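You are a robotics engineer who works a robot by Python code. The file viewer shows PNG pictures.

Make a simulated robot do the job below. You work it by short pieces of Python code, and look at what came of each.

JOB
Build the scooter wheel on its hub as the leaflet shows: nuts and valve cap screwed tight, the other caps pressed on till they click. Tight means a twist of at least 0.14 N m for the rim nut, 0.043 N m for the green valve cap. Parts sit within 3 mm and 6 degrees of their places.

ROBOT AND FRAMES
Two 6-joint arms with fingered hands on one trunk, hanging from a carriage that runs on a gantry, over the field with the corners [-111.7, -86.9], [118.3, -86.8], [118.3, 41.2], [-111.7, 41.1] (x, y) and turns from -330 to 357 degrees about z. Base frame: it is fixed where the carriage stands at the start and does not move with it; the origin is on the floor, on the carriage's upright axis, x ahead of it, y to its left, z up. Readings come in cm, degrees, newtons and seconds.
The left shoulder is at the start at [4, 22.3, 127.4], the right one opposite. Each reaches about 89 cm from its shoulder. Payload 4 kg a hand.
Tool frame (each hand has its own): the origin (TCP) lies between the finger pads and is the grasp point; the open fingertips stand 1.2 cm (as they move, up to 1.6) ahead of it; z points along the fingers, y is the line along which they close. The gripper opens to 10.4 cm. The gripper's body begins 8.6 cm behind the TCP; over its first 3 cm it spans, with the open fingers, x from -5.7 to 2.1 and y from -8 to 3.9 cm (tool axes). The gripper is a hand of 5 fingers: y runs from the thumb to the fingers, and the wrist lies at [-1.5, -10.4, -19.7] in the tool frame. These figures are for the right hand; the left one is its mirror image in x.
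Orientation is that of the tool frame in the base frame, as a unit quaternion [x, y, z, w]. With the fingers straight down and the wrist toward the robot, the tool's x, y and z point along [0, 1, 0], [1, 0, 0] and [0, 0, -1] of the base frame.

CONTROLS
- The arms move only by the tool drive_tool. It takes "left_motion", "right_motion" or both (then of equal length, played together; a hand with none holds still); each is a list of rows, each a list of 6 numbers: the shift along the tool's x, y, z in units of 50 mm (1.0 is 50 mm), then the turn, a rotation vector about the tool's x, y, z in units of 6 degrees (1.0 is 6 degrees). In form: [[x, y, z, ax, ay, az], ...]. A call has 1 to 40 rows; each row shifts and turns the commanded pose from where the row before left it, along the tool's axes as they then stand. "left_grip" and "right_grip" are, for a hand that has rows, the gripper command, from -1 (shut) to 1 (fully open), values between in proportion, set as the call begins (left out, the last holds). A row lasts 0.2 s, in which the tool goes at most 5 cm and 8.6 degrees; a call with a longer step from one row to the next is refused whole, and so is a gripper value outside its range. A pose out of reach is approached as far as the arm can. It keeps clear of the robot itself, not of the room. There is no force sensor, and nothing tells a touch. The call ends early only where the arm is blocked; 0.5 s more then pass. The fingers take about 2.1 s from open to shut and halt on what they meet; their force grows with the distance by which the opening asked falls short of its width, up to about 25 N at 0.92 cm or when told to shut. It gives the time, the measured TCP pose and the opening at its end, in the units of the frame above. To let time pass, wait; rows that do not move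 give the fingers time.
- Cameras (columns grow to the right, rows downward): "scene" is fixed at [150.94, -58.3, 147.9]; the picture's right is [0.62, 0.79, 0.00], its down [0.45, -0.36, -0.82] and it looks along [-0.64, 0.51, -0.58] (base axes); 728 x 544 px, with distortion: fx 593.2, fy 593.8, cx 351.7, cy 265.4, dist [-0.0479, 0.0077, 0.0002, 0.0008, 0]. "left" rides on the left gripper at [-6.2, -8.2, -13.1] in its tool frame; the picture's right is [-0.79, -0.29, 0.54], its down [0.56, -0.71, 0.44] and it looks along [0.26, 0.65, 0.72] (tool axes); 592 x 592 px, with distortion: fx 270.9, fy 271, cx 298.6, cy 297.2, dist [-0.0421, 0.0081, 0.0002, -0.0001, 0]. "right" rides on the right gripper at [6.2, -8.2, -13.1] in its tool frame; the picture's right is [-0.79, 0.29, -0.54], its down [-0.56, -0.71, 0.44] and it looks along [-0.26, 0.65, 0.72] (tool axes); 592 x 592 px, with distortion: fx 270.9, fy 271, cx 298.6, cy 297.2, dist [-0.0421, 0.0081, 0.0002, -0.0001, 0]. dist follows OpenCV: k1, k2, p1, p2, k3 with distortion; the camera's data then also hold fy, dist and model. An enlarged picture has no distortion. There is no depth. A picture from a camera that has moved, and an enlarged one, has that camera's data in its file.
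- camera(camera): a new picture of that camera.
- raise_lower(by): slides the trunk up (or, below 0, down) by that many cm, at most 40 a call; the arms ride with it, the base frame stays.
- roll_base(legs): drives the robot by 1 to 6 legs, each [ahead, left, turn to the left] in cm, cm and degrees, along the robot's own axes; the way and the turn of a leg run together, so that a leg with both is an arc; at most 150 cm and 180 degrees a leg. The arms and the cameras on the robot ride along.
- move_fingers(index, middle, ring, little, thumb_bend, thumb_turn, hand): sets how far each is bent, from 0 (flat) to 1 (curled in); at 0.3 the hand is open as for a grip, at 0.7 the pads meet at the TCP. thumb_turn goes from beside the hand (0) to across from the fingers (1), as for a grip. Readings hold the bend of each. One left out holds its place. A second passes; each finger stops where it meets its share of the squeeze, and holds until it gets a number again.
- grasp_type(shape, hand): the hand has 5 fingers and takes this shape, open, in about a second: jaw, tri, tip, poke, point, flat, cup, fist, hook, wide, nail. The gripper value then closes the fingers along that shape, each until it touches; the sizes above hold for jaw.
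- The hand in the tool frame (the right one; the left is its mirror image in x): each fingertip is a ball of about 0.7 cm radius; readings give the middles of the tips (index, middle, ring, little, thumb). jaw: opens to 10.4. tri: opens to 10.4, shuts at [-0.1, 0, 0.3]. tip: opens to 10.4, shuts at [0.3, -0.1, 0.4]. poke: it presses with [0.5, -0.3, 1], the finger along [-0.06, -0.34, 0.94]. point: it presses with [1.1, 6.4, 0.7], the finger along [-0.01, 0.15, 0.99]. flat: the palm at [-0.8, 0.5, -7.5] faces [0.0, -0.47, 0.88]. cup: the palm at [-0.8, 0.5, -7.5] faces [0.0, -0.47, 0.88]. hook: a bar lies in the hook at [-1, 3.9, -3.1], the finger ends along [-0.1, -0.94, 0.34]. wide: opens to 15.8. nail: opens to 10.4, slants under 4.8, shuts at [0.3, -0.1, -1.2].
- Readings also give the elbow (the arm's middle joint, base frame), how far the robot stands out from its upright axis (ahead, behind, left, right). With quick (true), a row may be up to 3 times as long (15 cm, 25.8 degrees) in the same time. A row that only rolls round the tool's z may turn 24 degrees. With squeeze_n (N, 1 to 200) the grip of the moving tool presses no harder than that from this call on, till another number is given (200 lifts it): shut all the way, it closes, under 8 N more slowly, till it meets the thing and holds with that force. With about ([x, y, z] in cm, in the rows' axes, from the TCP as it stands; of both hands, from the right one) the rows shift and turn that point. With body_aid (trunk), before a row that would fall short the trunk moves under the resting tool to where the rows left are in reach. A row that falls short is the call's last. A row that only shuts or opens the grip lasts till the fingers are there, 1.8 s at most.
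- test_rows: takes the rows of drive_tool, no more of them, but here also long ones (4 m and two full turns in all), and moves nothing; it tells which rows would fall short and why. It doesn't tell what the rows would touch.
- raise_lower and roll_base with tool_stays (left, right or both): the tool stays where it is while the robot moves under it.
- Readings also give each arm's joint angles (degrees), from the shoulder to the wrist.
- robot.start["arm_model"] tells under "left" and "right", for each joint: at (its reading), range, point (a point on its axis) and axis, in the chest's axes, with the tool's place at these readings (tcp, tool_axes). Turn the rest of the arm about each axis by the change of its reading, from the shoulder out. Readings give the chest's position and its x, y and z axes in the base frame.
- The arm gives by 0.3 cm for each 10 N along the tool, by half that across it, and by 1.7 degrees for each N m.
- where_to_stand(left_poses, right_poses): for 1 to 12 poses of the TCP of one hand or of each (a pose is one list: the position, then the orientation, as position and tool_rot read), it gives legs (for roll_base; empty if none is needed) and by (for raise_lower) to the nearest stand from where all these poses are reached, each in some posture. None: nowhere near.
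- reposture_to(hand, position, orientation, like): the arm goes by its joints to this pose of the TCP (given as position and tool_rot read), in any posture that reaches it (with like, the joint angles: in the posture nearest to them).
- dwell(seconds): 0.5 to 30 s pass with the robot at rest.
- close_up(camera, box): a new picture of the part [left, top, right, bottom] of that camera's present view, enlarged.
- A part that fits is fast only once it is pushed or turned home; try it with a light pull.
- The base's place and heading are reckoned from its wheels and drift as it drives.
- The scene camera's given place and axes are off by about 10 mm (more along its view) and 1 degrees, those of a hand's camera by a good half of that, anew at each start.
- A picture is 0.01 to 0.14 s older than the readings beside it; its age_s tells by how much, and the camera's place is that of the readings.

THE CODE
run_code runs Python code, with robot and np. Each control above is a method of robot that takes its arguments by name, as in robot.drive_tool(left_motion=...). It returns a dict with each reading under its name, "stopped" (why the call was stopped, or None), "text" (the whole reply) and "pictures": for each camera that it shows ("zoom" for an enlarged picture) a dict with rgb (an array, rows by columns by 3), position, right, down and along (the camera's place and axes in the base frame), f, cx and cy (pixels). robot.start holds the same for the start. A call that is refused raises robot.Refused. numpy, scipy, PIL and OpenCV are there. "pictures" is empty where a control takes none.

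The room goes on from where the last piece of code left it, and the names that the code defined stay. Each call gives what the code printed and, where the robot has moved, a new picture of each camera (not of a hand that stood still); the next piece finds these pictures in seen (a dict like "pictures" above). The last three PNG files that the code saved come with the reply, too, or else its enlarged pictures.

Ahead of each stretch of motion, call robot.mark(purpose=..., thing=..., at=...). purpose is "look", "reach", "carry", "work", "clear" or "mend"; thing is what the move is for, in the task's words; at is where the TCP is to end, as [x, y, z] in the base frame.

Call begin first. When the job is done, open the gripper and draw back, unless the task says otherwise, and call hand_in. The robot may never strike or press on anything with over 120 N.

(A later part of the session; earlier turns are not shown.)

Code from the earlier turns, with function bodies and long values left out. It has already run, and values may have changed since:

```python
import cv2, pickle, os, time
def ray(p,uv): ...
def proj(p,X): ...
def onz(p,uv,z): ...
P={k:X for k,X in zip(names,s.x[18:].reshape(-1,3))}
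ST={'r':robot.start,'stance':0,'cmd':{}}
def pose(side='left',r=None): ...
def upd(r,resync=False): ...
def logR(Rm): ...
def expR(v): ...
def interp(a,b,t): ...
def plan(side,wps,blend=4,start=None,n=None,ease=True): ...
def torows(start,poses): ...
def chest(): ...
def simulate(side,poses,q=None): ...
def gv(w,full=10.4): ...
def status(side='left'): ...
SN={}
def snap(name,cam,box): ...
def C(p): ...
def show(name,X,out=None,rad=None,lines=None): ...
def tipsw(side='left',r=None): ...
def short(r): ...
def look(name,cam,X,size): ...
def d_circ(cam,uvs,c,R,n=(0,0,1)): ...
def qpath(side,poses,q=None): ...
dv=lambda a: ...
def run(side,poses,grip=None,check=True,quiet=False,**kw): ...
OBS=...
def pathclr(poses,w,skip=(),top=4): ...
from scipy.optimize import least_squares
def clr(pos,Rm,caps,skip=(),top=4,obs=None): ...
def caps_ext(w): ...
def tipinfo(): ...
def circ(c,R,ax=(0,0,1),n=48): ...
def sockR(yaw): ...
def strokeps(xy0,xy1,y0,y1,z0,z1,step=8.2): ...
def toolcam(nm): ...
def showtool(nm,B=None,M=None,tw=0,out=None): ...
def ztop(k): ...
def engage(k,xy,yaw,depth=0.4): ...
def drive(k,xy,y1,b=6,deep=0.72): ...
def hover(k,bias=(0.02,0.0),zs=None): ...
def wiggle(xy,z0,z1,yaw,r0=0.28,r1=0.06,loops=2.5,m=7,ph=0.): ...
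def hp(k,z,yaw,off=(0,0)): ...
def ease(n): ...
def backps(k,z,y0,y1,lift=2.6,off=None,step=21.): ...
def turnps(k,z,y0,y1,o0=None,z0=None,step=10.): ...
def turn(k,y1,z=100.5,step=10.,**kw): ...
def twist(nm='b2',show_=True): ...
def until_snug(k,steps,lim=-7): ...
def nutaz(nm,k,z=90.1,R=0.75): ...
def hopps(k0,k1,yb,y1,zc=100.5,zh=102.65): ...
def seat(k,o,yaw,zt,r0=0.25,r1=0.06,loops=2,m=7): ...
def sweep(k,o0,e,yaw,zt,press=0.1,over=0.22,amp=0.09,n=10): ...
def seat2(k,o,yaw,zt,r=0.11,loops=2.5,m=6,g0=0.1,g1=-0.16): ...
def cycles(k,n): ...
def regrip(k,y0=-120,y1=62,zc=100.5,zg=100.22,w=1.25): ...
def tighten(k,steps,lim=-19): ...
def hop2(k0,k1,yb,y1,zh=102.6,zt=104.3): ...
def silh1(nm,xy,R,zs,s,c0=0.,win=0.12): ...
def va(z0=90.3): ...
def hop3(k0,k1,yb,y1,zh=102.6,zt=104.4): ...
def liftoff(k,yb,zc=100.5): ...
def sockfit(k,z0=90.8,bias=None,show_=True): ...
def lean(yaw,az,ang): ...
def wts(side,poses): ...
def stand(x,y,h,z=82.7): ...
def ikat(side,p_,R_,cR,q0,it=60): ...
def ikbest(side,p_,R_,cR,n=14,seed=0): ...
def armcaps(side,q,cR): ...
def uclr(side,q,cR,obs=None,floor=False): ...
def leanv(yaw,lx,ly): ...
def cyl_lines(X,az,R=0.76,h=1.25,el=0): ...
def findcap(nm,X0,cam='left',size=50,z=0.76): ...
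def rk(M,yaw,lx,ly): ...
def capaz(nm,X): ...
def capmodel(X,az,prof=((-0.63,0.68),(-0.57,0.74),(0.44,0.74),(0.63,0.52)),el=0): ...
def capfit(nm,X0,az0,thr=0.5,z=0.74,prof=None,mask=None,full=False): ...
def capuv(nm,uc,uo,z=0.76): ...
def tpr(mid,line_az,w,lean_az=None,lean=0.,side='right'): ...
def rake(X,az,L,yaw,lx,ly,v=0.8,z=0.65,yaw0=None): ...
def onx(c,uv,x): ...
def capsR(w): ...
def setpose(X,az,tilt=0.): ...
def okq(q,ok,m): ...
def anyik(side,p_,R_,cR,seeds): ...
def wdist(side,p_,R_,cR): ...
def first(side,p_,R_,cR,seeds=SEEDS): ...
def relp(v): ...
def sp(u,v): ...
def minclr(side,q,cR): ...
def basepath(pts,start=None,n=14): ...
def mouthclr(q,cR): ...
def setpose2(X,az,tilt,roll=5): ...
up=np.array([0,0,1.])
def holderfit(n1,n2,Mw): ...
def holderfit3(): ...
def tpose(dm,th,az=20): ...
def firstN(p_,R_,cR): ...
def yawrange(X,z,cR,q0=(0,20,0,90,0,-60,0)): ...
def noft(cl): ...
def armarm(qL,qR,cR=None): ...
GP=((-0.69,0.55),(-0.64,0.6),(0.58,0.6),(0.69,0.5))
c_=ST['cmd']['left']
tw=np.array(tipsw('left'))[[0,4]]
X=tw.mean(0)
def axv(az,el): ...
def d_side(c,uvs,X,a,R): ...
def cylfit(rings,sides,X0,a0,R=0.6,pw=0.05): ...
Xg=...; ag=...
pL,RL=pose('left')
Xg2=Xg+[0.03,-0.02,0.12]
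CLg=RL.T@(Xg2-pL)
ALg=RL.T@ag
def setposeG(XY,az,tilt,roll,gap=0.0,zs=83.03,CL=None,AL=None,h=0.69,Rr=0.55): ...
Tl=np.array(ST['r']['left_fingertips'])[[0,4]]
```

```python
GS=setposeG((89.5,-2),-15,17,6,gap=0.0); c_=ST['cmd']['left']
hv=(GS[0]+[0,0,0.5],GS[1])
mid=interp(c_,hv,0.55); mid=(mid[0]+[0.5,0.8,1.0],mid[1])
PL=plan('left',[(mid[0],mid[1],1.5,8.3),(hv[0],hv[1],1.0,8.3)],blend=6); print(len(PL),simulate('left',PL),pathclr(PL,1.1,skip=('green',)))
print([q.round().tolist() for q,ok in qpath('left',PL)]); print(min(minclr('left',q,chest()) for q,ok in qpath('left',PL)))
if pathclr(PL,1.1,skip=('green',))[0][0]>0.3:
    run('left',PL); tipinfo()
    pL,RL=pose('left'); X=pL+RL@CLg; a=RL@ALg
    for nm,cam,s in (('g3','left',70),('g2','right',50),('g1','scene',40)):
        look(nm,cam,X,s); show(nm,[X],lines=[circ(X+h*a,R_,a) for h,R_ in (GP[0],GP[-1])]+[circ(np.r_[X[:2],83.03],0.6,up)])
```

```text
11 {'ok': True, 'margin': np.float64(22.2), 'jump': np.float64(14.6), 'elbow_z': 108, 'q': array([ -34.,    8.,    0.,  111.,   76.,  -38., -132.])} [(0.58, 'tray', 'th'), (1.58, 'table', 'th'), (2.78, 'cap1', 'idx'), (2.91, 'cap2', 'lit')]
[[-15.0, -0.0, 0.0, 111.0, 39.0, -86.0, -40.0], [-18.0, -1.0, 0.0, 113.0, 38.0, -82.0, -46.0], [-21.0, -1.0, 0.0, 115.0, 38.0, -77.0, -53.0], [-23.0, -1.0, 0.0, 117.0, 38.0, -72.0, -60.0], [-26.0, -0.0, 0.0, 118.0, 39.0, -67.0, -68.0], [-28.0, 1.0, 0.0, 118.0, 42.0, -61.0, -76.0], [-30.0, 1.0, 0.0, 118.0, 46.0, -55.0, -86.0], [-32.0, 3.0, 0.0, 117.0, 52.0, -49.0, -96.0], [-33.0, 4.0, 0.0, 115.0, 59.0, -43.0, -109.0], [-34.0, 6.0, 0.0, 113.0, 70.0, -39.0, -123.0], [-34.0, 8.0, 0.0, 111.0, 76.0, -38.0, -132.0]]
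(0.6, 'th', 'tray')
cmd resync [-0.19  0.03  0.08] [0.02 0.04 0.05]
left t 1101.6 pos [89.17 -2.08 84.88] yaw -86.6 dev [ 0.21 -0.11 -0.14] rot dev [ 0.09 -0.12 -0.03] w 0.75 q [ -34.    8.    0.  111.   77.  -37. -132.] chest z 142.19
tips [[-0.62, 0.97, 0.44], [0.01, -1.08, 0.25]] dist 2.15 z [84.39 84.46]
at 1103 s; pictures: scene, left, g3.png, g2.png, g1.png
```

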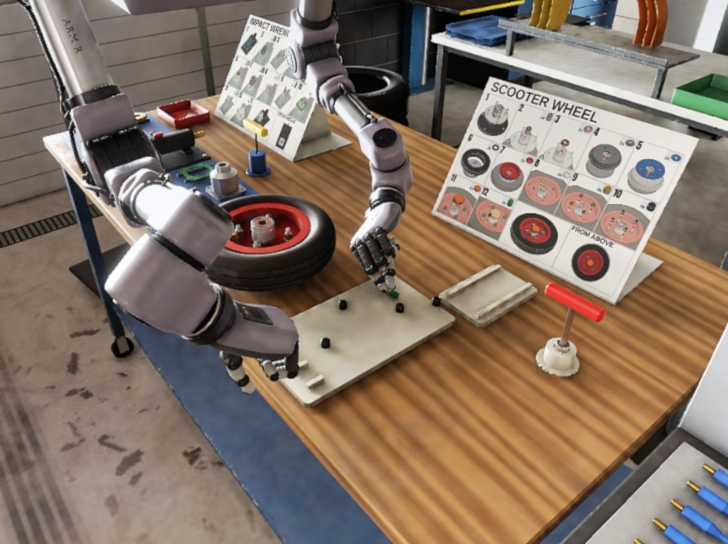

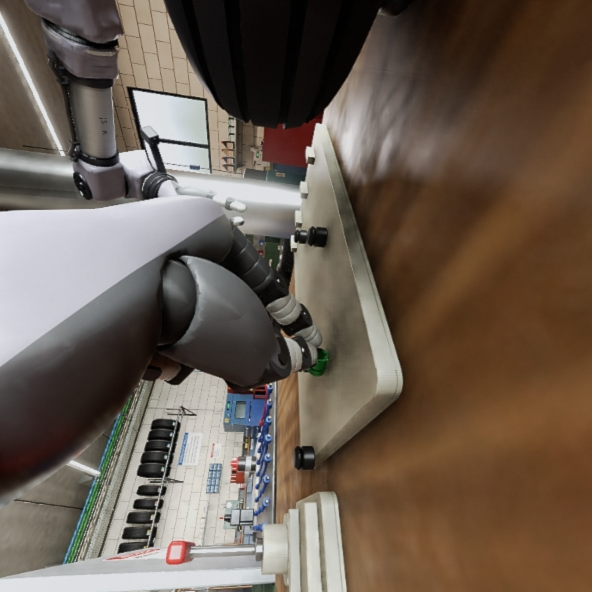

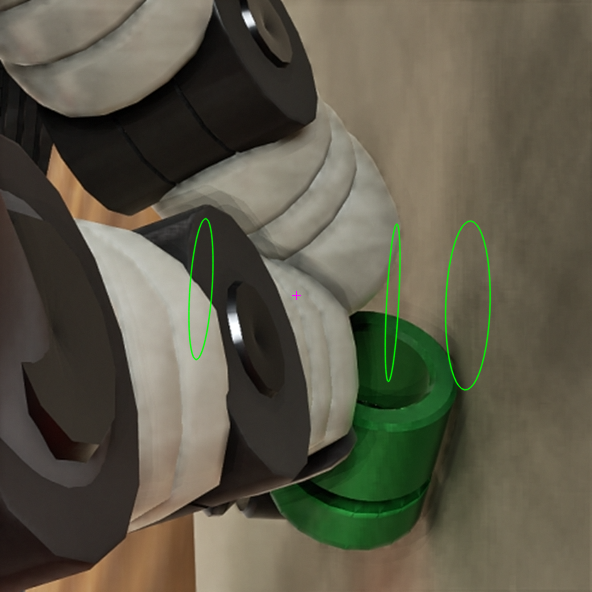

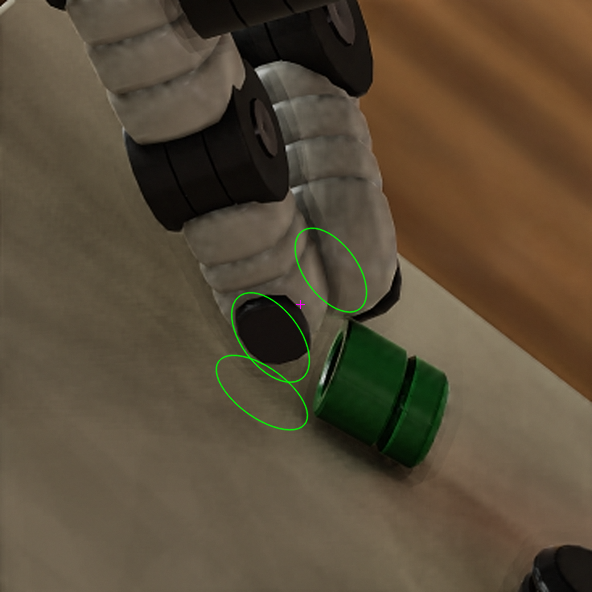

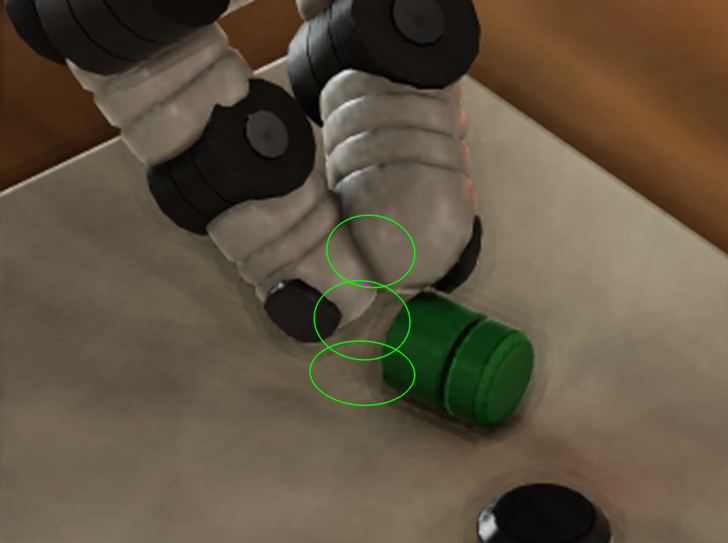

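```python
def gmask(nm):
    im=SN[nm]['rgb'].astype(float); return ((im[...,1]>1.4*im[...,0])&(im[...,1]>1.4*im[...,2])&(im[...,1]>10)).astype(np.uint8)
X0=np.array([90.7,-1.0,83.63])
look('g2','right',X0,50); look('g1','scene',X0,40)
Xa,aa=capfit('g2',X0,10,z=83.63,prof=GP,mask=gmask('g2')); Xb,ab=capfit('g1',X0,10,z=83.63,prof=GP,mask=gmask('g1'))
OBS['green']=('c',Xb[:2],0.85,83,84.3)
for al in (15,20,25):
    g_=tpr(np.r_[Xb[:2],83.75],ab+270,1.0,ab,al,'left'); print(al,firstN(*g_,chest()),clr(*g_,caps_ext(2.6),skip=('green',),top=4))
```

```text
g2 cap [90.74 -1.47 83.63] az 15 res 1.7
g1 cap [90.59 -1.59 83.63] az 15 res 0.9
15 [-10.   4.   0. 104.  40. -81. -48.] [(-0.01, 'tray', 'th'), (0.56, 'cap2', 'idx'), (0.99, 'table', 'th'), (2.47, 'cap4', 'lit')]
20 [ -8.   5.   0. 101.  43. -84. -45.] [(0.01, 'tray', 'th'), (0.45, 'cap2', 'idx'), (1.01, 'table', 'th'), (1.95, 'cap4', 'lit')]
25 [ -5.   6.   0.  97.  46. -87. -43.] [(0.03, 'tray', 'th'), (0.33, 'cap2', 'idx'), (1.03, 'table', 'th'), (1.42, 'cap4', 'lit')]
at 1103 s; pictures: g2.png, g1.png
```

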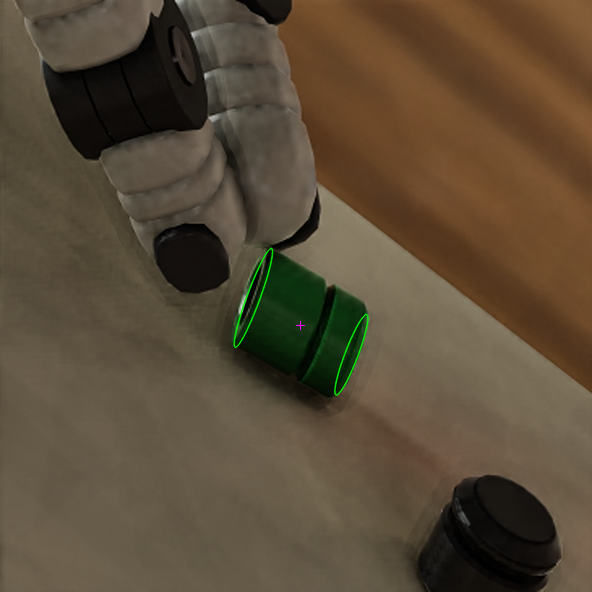

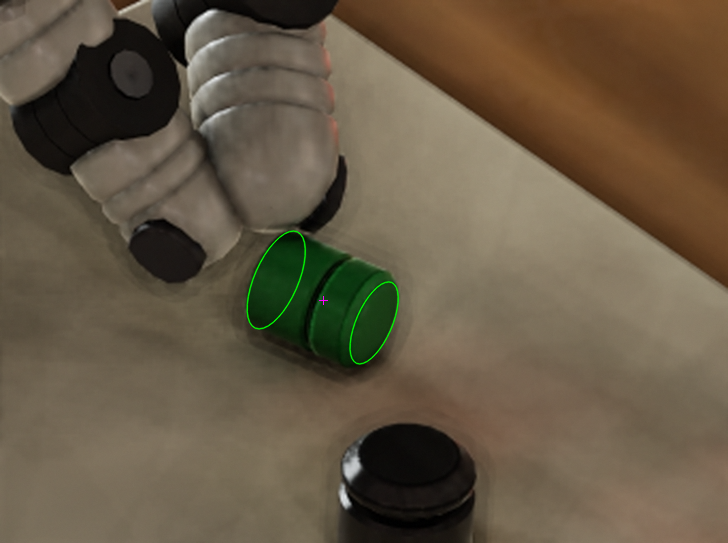

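```python
GX=np.array([90.58,-1.56,83.63]); GAZ=15; AL_G=23
GPK=tpr(np.r_[GX[:2]+0.08*dv(GAZ)[:2]-0.22*dv(GAZ+270)[:2],83.72],GAZ+270,1.0,GAZ,AL_G,'left')
c_=ST['cmd']['left']; hv=(GPK[0]+[0,0,1.9],GPK[1])
WL=[(c_[0]+[-0.3,0,1.3],interp(c_,hv,0.1)[1],1.0,8.3),(hv[0]+[0,0,0.3],hv[1],1.2,8.3),(GPK[0]+[0,0,0.25],GPK[1],0.8)]
PL=plan('left',WL,blend=1.0); print(len(PL),simulate('left',PL),pathclr(PL[2:],2.5))
robot.mark(purpose='mend',thing='green valve cap',at=list(map(float,GPK[0])))
run('left',PL,grip=gv(2.5))
tw=np.array(tipsw('left'))[[0,4]]; print(tw.round(2),ST['r']['left_fingertips'])
look('g3','left',GX,70); X,az=capfit('g3',GX,GAZ,z=83.63,prof=GP,mask=gmask('g3')); print('cap - tips mid: along %.2f across %.2f'%((X-tw.mean(0))@dv(az),(X-tw.mean(0))@dv(az+270)))
show('g3',[X,*tw],out='g3',rad=0.65); look('g2','right',GX,50)
```

```text
13 {'ok': True, 'margin': np.float64(26.1), 'jump': np.float64(13.7), 'elbow_z': 108, 'q': array([ -6.,   6.,   0.,  99.,  45., -86., -43.])} [(0.24, 'tray', 'th'), (0.39, 'cap2', 'idx'), (0.49, 'green', 'th'), (1.24, 'table', 'th')]
cmd resync [ 0.13 -0.07 -0.14] [ 0.   -0.03  0.02]
left t 1105.7 pos [91.19 -1.52 84.19] yaw -58.9 dev [-0.08 -0.08  0.11] rot dev [ 0.01 -0.03 -0.06] w 2.77 q [ -6.   6.   0.  99.  45. -86. -44.] chest z 142.19
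[[91.47 -3.52 84.02]
 [90.15  0.08 84.09]] [[-0.71, 1.86, 0.36], [1.02, -0.45, -4.75], [2.66, -0.68, -5.58], [4.18, -1.07, -6.23], [0.02, -1.9, 0.22]]
g3 cap [90.68 -1.58 83.63] az 15 res 1.1
cap - tips mid: along -0.09 across -0.17
at 1106 s; pictures: scene, left, g3.png, g2.png
```

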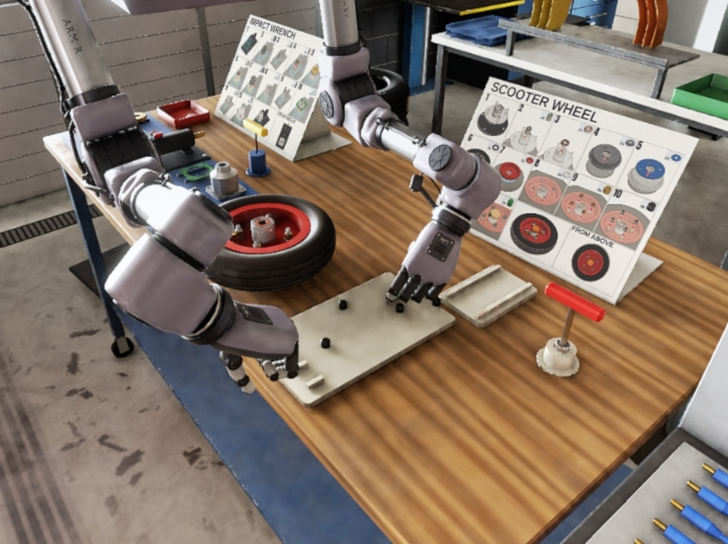

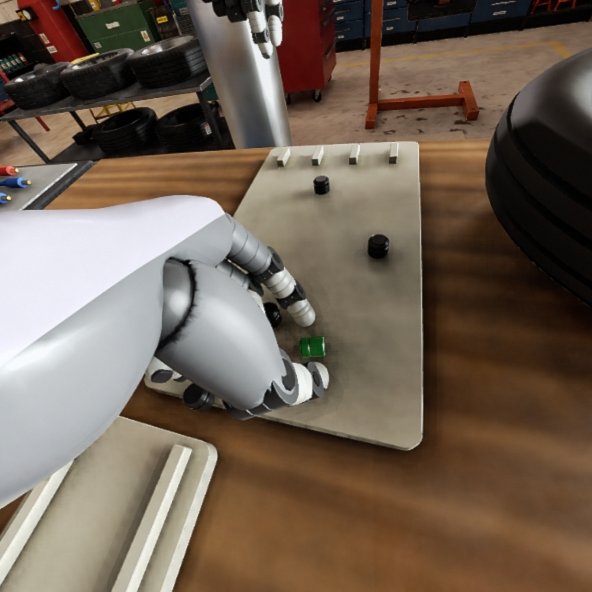

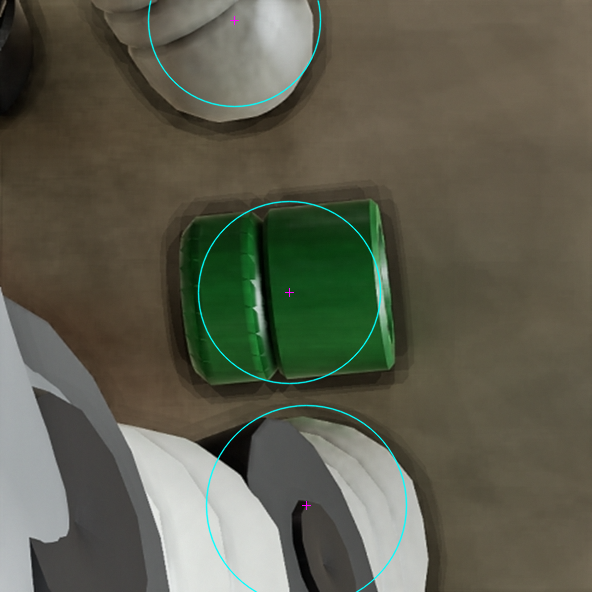

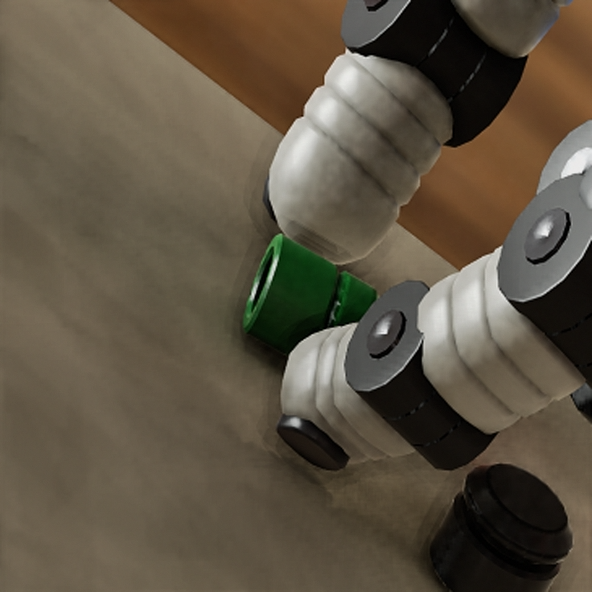

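```python
c_=ST['cmd']['left']
r=robot.drive_tool(left_motion=torows(c_,[(c_[0]+[0,0,-0.25]-0.05*dv(285),c_[1]),(c_[0]+[0,0,-0.4]-0.08*dv(285),c_[1])])); ST['cmd']['left']=(c_[0]+[0,0,-0.4]-0.08*dv(285),c_[1]); upd(r); status(); tipinfo()
r=robot.drive_tool(left_motion=[[0]*6],left_grip=gv(0.7),squeeze_n=5); upd(r); status(); tipinfo()
tw=np.array(tipsw('left'))[[0,4]]; X=tw.mean(0)
look('g3','left',X,70); show('g3',[*tw],out='g3o',rad=0.65); look('g2','right',X,50); look('g1','scene',X,40)
```

```text
left t 1106.5 pos [91.18 -1.13 84.  ] yaw -58.9 dev [-0.07  0.24  0.32] rot dev [ 0.01 -0.03 -0.06] w 2.67 q [ -6.   6.   0.  98.  46. -86. -44.] chest z 142.24
tips [[-0.68, 1.32, 0.24], [-0.19, -1.66, 0.21]] dist 3.02 z [83.96 83.98]
left t 1107.5 pos [91.44 -1.03 84.11] yaw -58.9 dev [0.19 0.34 0.43] rot dev [ 0.15 -0.1  -0.08] w 0.94 q [ -6.   6.   0.  98.  45. -86. -44.] chest z 142.24
tips [[-0.66, 1.19, 0.36], [-0.18, -1.39, 0.42]] dist 2.62 z [83.96 83.88]
at 1108 s; pictures: scene, left, g3o.png, g2.png, g1.png
```

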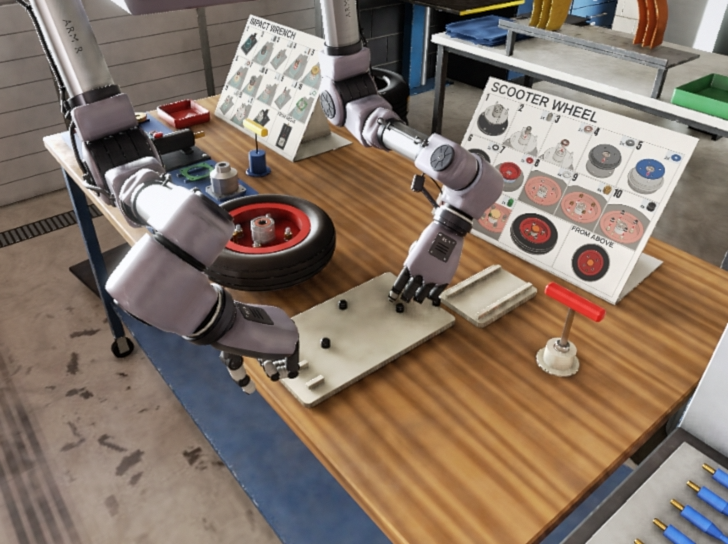

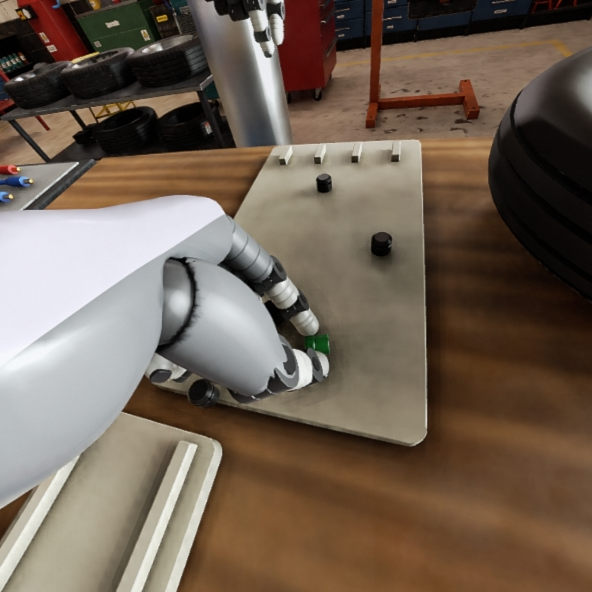

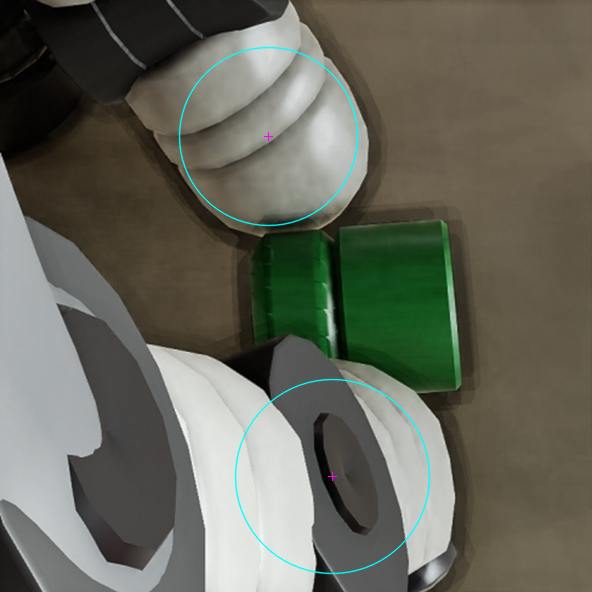

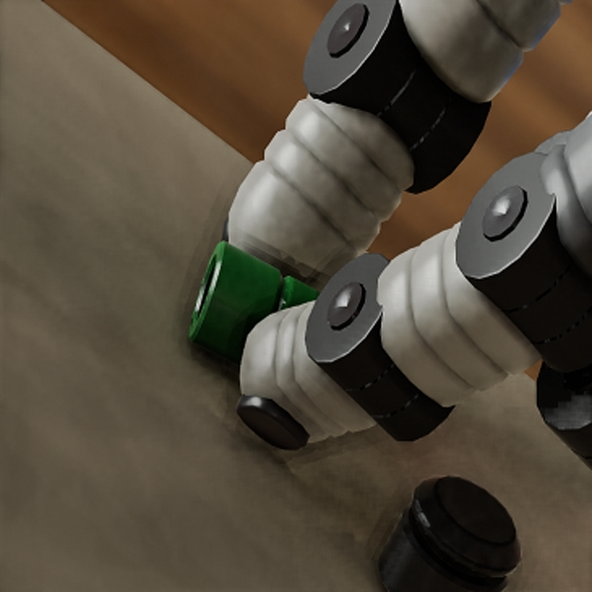

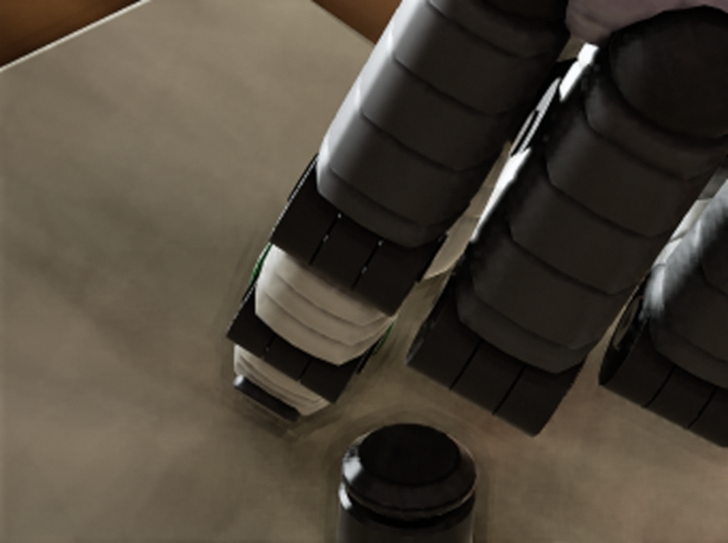

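```python
def rows_to(poses,side='left',**kw):
    r=robot.drive_tool(**{side+'_motion':torows(ST['cmd'][side],poses)},**kw); ST['cmd'][side]=poses[-1]; upd(r)
    if short(r): print('SHORT',short(r))
    return r
c_=ST['cmd']['left']
rows_to([(c_[0]+[0,0,0.2],c_[1]),(c_[0]+[0,0,0.36]+0.1*dv(105),c_[1])],left_grip=gv(2.1)); status(); tipinfo()
tw=np.array(tipsw('left'))[[0,4]]
look('g3','left',GX,70); X,az=capfit('g3',GX,GAZ,z=83.63,prof=GP,mask=gmask('g3')); print('cap - tips mid: along %.2f across %.2f'%((X-tw.mean(0))@dv(az),(X-tw.mean(0))@dv(az+270)))
show('g3',[X,*tw],out='g3',rad=0.65); look('g2','right',GX,50)
```

```text
left t 1108.4 pos [91.24 -1.22 84.23] yaw -58.9 dev [0.02 0.05 0.19] rot dev [-0.02  0.08 -0.07] w 2.19 q [ -6.   6.   0.  99.  46. -86. -44.] chest z 142.23
tips [[-0.73, 1.68, 0.36], [-0.03, -1.94, 0.32]] dist 3.69 z [84.08 84.06]
g3 cap [90.58 -1.49 83.63] az 17 res 1.1
cap - tips mid: along -0.21 across 0.09
at 1109 s; pictures: scene, left, g3.png, g2.png
```

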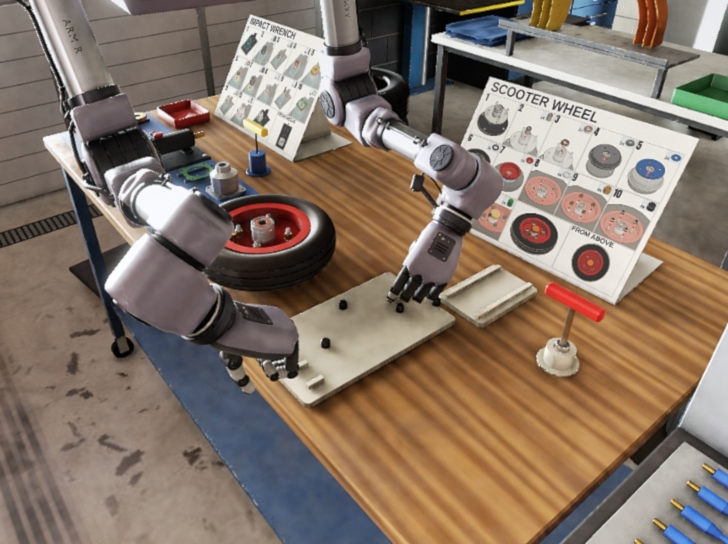

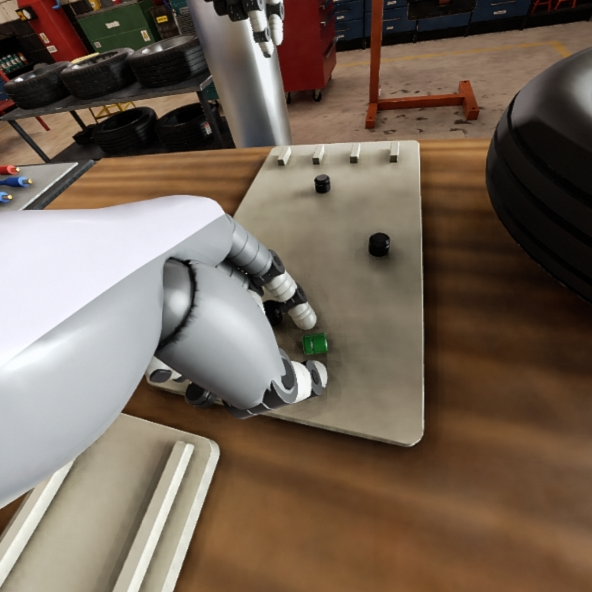

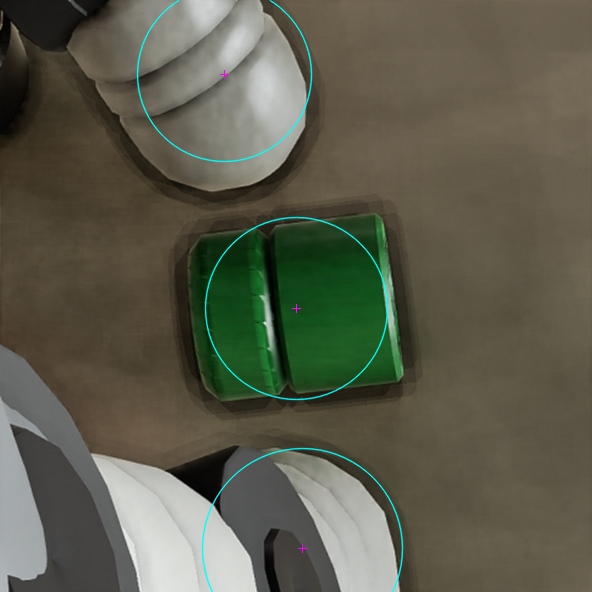

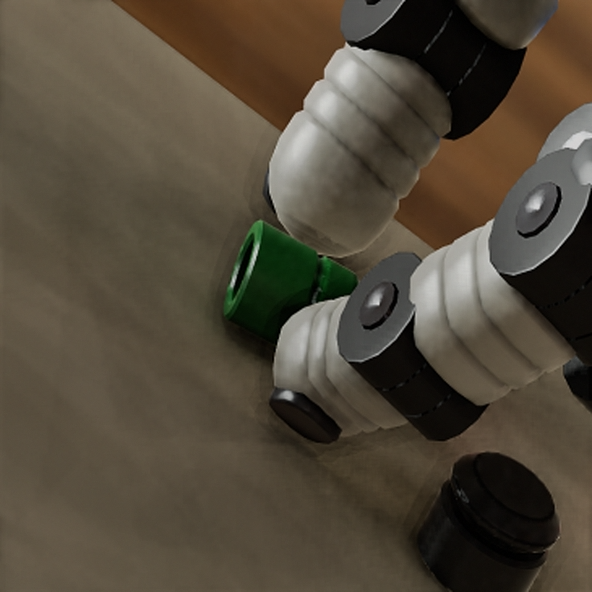

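```python
c_=ST['cmd']['left']
rows_to([(c_[0]+[0,0,-0.12]-0.06*dv(15),c_[1])]+[(c_[0]+[0,0,-0.12]-0.06*dv(15),c_[1])]*3,left_grip=gv(0.6),squeeze_n=5); status(); tipinfo()
tw=np.array(tipsw('left'))[[0,4]]; X=tw.mean(0)
look('g3','left',X,70); show('g3',[*tw],out='g3o',rad=0.65); look('g2','right',X,50); look('g1','scene',X,40)
```

```text
left t 1109.8 pos [91.1  -1.14 84.19] yaw -59.0 dev [-0.06  0.15  0.27] rot dev [ 0.26 -0.1  -0.14] w 0.84 q [ -6.   6.   0.  99.  46. -86. -44.] chest z 142.24
tips [[-0.53, 0.68, 0.4], [-0.16, -1.42, 0.28]] dist 2.14 z [83.98 84.08]
at 1110 s; pictures: scene, left, g3o.png, g2.png, g1.png
```

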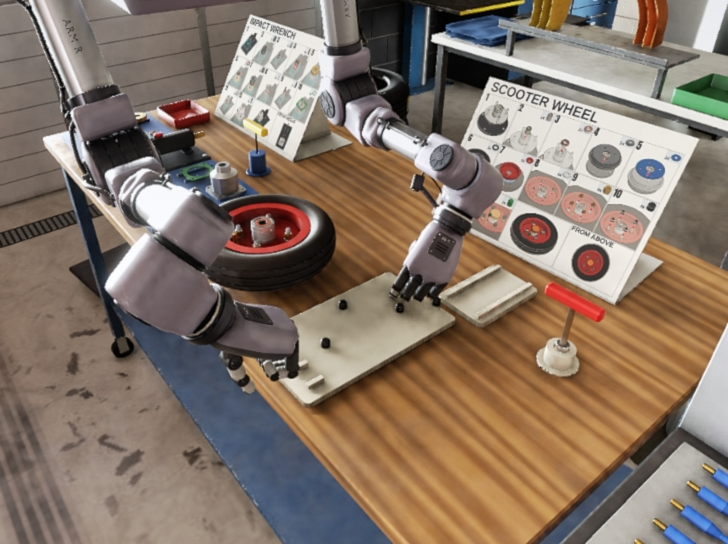

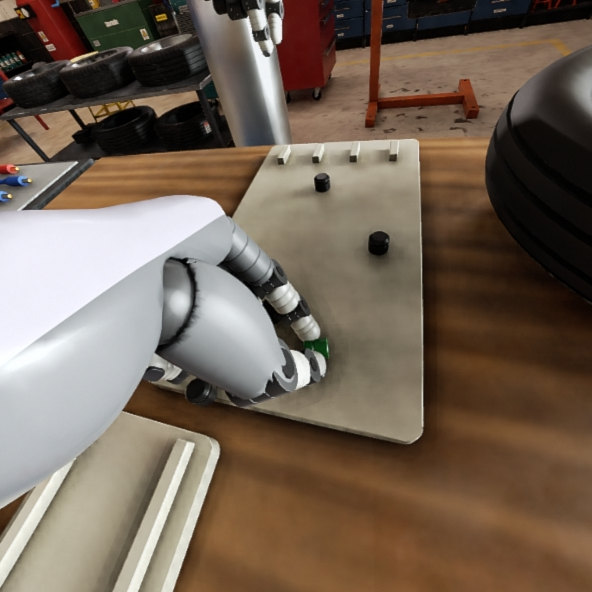

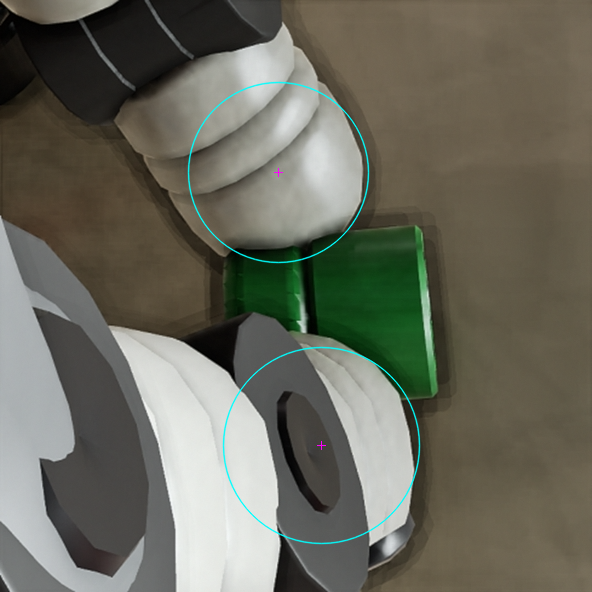

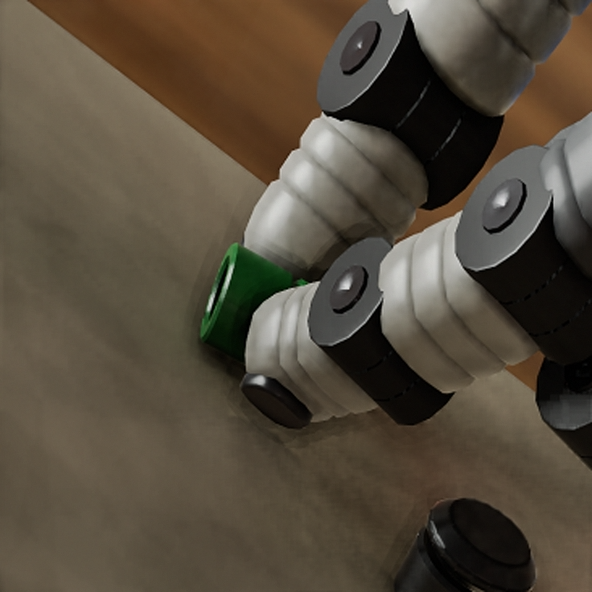

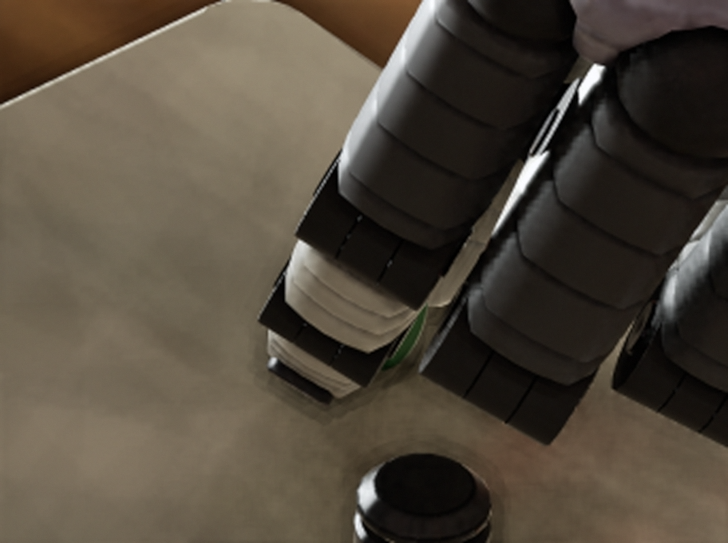

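```python
c=C(SN['g3']); Xo=onz(c,np.array([428,311.]),83.63); e1=onz(c,np.array([317,238.]),83.63); e2=onz(c,np.array([416,226.]),83.63)
azg=np.degrees(np.arctan2(*(e1-e2)[[1,0]])); Xg=Xo+0.68*dv(azg); print(Xo,azg,Xg,'rel tips',Xg-X)
pL,RL=pose('left'); azg2=azg-4
CLg=RL.T@(Xg-pL); ALg=RL.T@dv(azg2); print(CLg,ALg)
Tl=np.array([[-0.6,0.8,0.42],[-0.03,-1.35,0.3]])
GS=setposeG((89.6,-1.8),-5,16,4,gap=0.0); print(firstN(*GS,chest()),'tips z',[float((GS[0]+GS[1]@t)[2].round(2)) for t in Tl],clr(*GS,caps_ext(2.0),skip=('green',),top=4))
c_=ST['cmd']['left']; tot=np.degrees(np.linalg.norm(logR(c_[1].T@GS[1]))); print('turn',tot)
PL=[]
for t,lift in [(0.04,0.6),(0.2,0.85),(0.4,0.9),(0.6,0.85),(0.8,0.7),(0.95,0.4),(1.0,0.05)]:
    p_,R_=interp(c_,GS,t); PL.append((p_+[0,0,lift],R_))
print(simulate('left',PL),pathclr(PL,1.0,skip=('green',))); print([q.round().tolist() for q,ok in qpath('left',PL)])
rows=torows(c_,PL); print(np.round(rows,2))
```

```text
[89.69 -1.31 83.63] 16.513706782434625 [90.34 -1.11 83.63] rel tips [-0.18 -0.07 -0.4 ]
[-0.36 -0.38  0.79] [ 0.87  0.32 -0.38]
[ -35.    4.    0.  111.   75.  -32. -137.] tips z [84.13, 84.2] [(0.3, 'tray', 'th'), (1.3, 'table', 'th'), (2.74, 'tyre', 'idx'), (2.94, 'cap2', 'idx')]
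turn 76.26158122237483
{'ok': True, 'margin': np.float64(22.9), 'jump': np.float64(22.2), 'elbow_z': 108, 'q': array([ -35.,    4.,    0.,  111.,   75.,  -32., -137.])} [(0.45, 'tray', 'th'), (0.68, 'cap2', 'idx'), (1.45, 'table', 'th'), (2.33, 'cap4', 'lit')]
[[-8.0, 6.0, 0.0, 101.0, 44.0, -85.0, -45.0], [-14.0, 4.0, 0.0, 108.0, 40.0, -78.0, -54.0], [-21.0, 2.0, 0.0, 114.0, 38.0, -67.0, -67.0], [-28.0, -0.0, 0.0, 116.0, 40.0, -54.0, -83.0], [-33.0, 0.0, 0.0, 115.0, 51.0, -42.0, -105.0], [-35.0, 2.0, 0.0, 113.0, 67.0, -34.0, -127.0], [-35.0, 4.0, 0.0, 111.0, 75.0, -32.0, -137.0]]
[[-0.06 -0.01 -0.11 -0.14  0.47  0.14]
 [-0.09 -0.01 -0.05 -0.57  1.87  0.55]
 [-0.09 -0.01 -0.03 -0.71  2.34  0.69]
 [-0.08 -0.   -0.03 -0.71  2.34  0.69]
 [-0.08  0.   -0.03 -0.71  2.34  0.69]
 [-0.07  0.   -0.   -0.53  1.76  0.51]
 [-0.06 -0.01  0.03 -0.18  0.59  0.17]]
at 1110 s; pictures: none, as the robot has not moved
```

```python
robot.mark(purpose='mend',thing='green valve cap',at=list(map(float,GS[0])))
r1=robot.drive_tool(left_motion=rows,quick=True,squeeze_n=4.5)
r=robot.drive_tool(left_motion=[[0]*6],left_grip=gv(2.5)) if not r1.get('stopped') else r1
ST['cmd']['left']=PL[-1]; upd(r1); status(); tipinfo(); upd(r); status(); tipinfo()
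X=np.array([89.6,-1.8,83.7])
look('g3','left',X,90); look('g2','right',X,60); look('g1','scene',X,50)
```

```text
left t 1111.7 pos [89.1  -2.12 84.76] yaw -82.1 dev [-0.16 -0.06  0.02] rot dev [0.29 0.03 0.26] w 0.83 q [ -36.    3.    0.  111.   73.  -32. -136.] chest z 142.16
tips [[-0.53, 0.68, 0.4], [-0.16, -1.42, 0.28]] dist 2.14 z [84.24 84.18]
left t 1113.2 pos [89.13 -2.12 84.76] yaw -82.1 dev [-0.13 -0.06  0.02] rot dev [0.17 0.27 0.19] w 2.46 q [ -36.    3.    0.  111.   73.  -32. -136.] chest z 142.16
tips [[-0.71, 1.83, 0.43], [0.03, -1.96, 0.34]] dist 3.86 z [84.32 84.18]
at 1113 s; pictures: scene, left, g3.png, g2.png, g1.png
```

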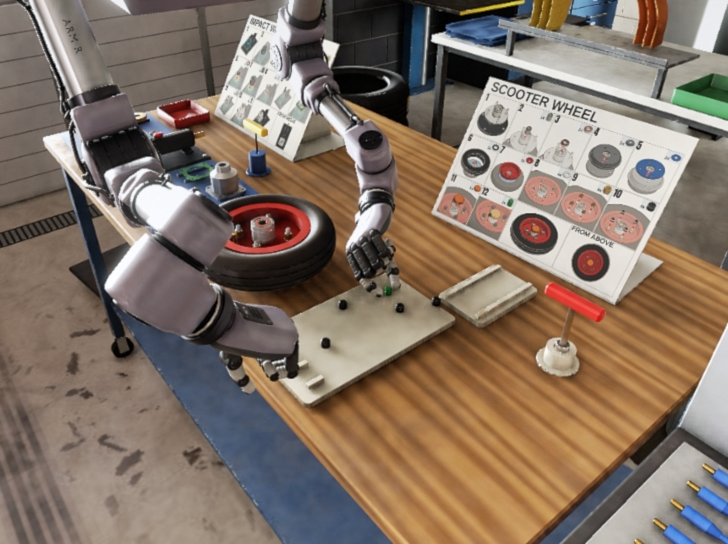

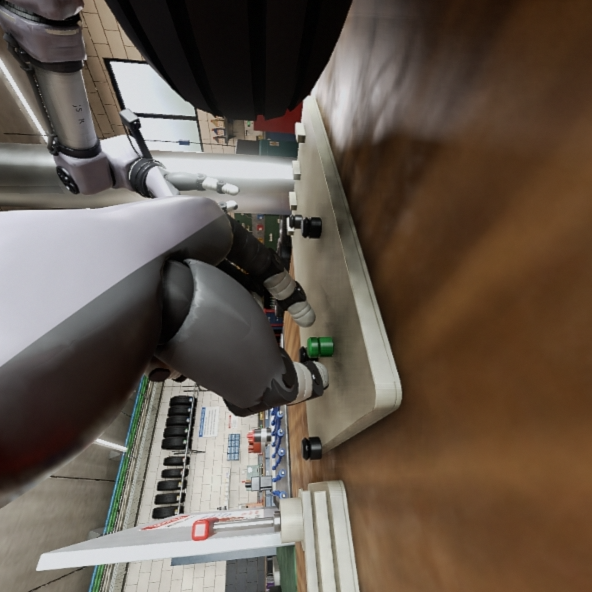

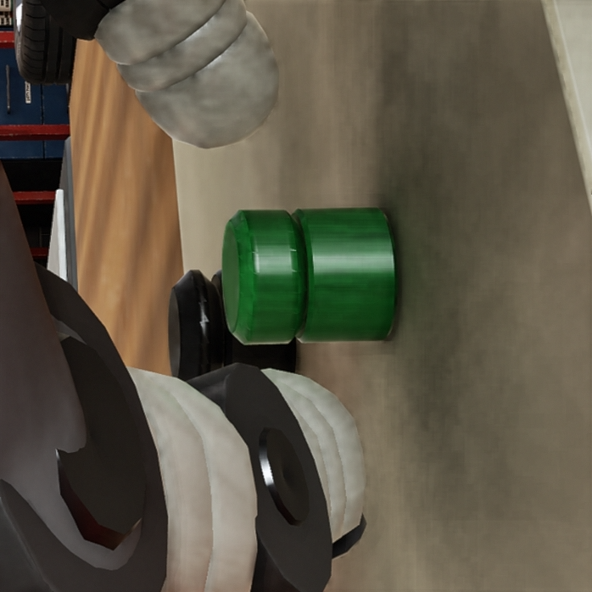

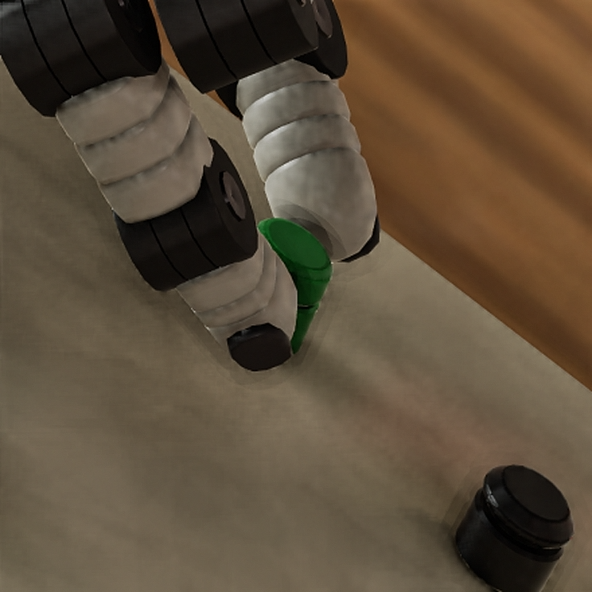

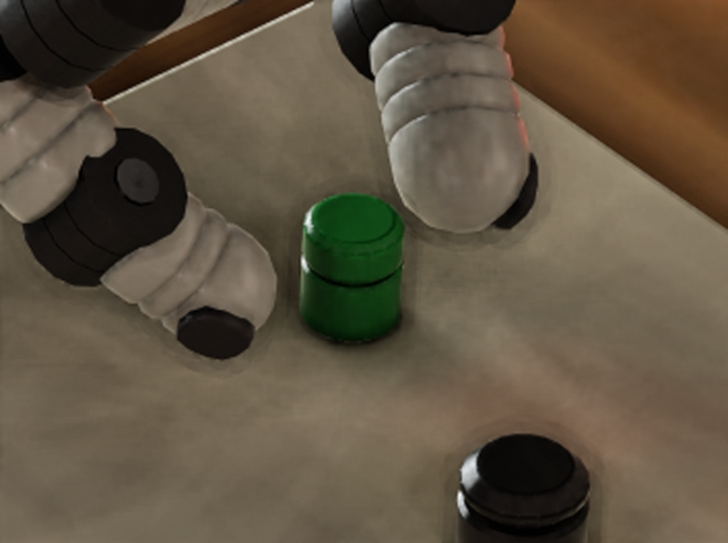

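```python
snap('lf1','scene',[560,185,660,260]); snap('lf2','scene',[432,175,532,250])
def upfit(nm,X0,prof,mask=None,zs=83.03,thr=0.55):
    """place of an upright small part from its outline"""
    im=SN[nm]['rgb'].astype(np.float32); c=C(SN[nm]); g_=cv2.GaussianBlur(im.mean(2),(0,0),1.2); u0=proj(c,X0)[0]
    m=(g_<thr*np.median(g_)).astype(np.uint8) if mask is None else mask
    m=cv2.morphologyEx(m,cv2.MORPH_CLOSE,np.ones((9,9),np.uint8)); n,lab,stt,cen=cv2.connectedComponentsWithStats(m); px=1.4*c['f']/((X0-c['position'])@c['along'])
    ids=[i for i in range(1,n) if 0.25*px*px<stt[i,4]<2.2*px*px]; i=min(ids,key=lambda i:np.linalg.norm(cen[i]-u0))
    H=cv2.convexHull(np.argwhere(lab==i)[:,::-1].astype(np.int32))[:,0].astype(float); th=np.radians(np.arange(0,360,7.5)); D=np.c_[np.cos(th),np.sin(th)]; sup=(H@D.T).max(0)
    mod=lambda v:[circ(np.r_[v,zs+h],R_,up,37) for h,R_ in prof]
    s=least_squares(lambda v:((proj(c,np.concatenate(mod(v)))@D.T).max(0)-sup)/px*140,X0[:2],loss='soft_l1',f_scale=2)
    print(nm,s.x.round(2),'res %.1f'%np.abs(s.fun).mean()); L=mod(s.x); show(nm,[],lines=[L[0],L[-1]]); return s.x
BP=((0,0.69),(0.05,0.74),(1.0,0.74),(1.25,0.52)); GPU=((0,0.55),(0.05,0.6),(1.27,0.6),(1.38,0.5))
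for k in ('cap1','cap2','cap3','cap4'):
    X0=np.r_[P[k][:2],83.65]; look('u','scene',X0,34)
    try: P[k]=np.r_[upfit('u',X0,BP,thr=0.45),84.28]
    except Exception as e: print(k,e)
    print(k,P[k])
X0=np.array([89.4,-1.9,83.7]); look('ug','scene',X0,34); P['green']=np.r_[upfit('ug',X0,GPU,gmask('ug')),84.41]; OBS['green']=('c',P['green'][:2],0.62,83,84.42)
snap('lf1','scene',[560,185,660,260]); snap('lf2','scene',[432,175,532,250]); look('u','scene',np.r_[P['cap4'][:2],83.6],34); show('u',[],lines=[circ(np.r_[P['cap4'][:2],83.03],0.74,up),circ(P['cap4'],0.52,up)])
```

```text
u [ 87.45 -10.25] res 3.9
cap1 [ 87.45 -10.25  84.28]
u [93.97 -3.32] res 4.0
cap2 [93.97 -3.32 84.28]
u [ 93.31 -18.08] res 4.7
cap3 [ 93.31 -18.08  84.28]
u [98.33  2.79] res 113.4
cap4 [98.33  2.79 84.28]
ug [89.32 -1.88] res 0.9
at 1113 s; pictures: lf1.png, lf2.png, u.png
```

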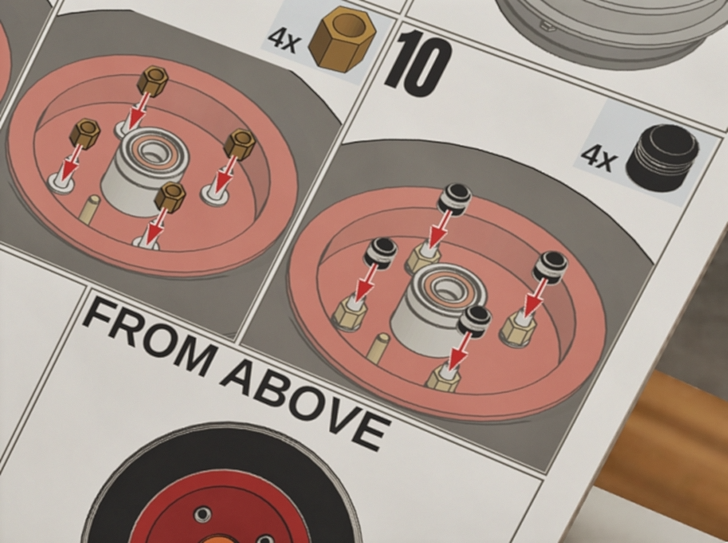

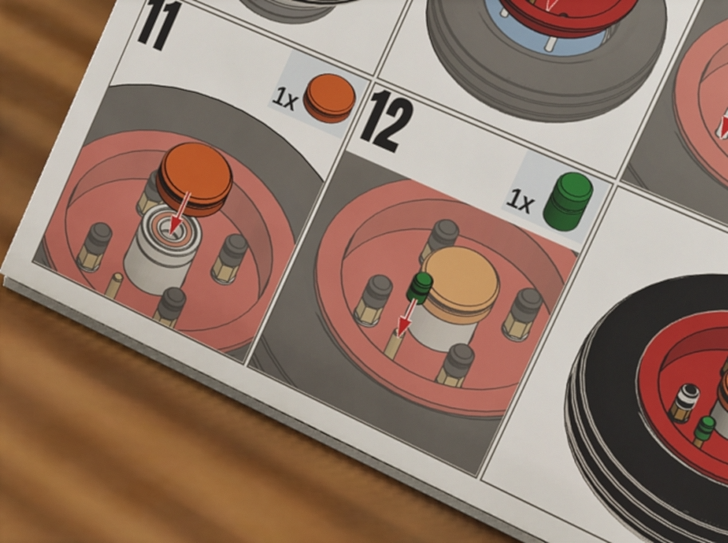

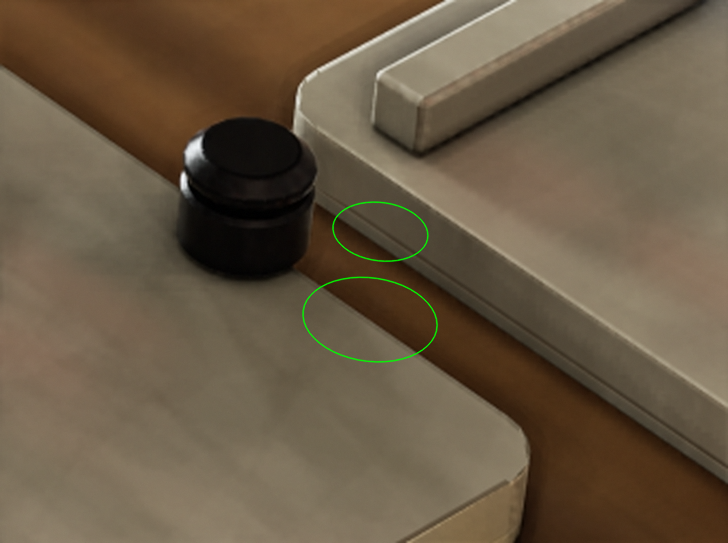

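```python
def bmask(nm,t=42):
    im=cv2.GaussianBlur(SN[nm]['rgb'].astype(np.float32),(0,0),1.0); return ((im.max(2)<t)&(im[...,0]-im[...,2]<11)).astype(np.uint8)
P['cap4']=np.array([96.34,2.69,84.28])
for k in ('cap1','cap2','cap3','cap4'):
    X0=np.r_[P[k][:2],83.65]; look('u'+k,'scene',X0,34)
    P[k]=np.r_[upfit('u'+k,X0,BP,bmask('u'+k)),84.28]; OBS[k]=('c',P[k][:2],0.76,83,84.3)
```

```text
ucap1 [ 87.42 -10.25] res 2.5
ucap2 [93.91 -3.29] res 2.5
ucap3 [ 93.22 -18.08] res 2.8
ucap4 [96.45  2.69] res 2.9
at 1113 s; pictures: ucap2.png, ucap3.png, ucap4.png
```

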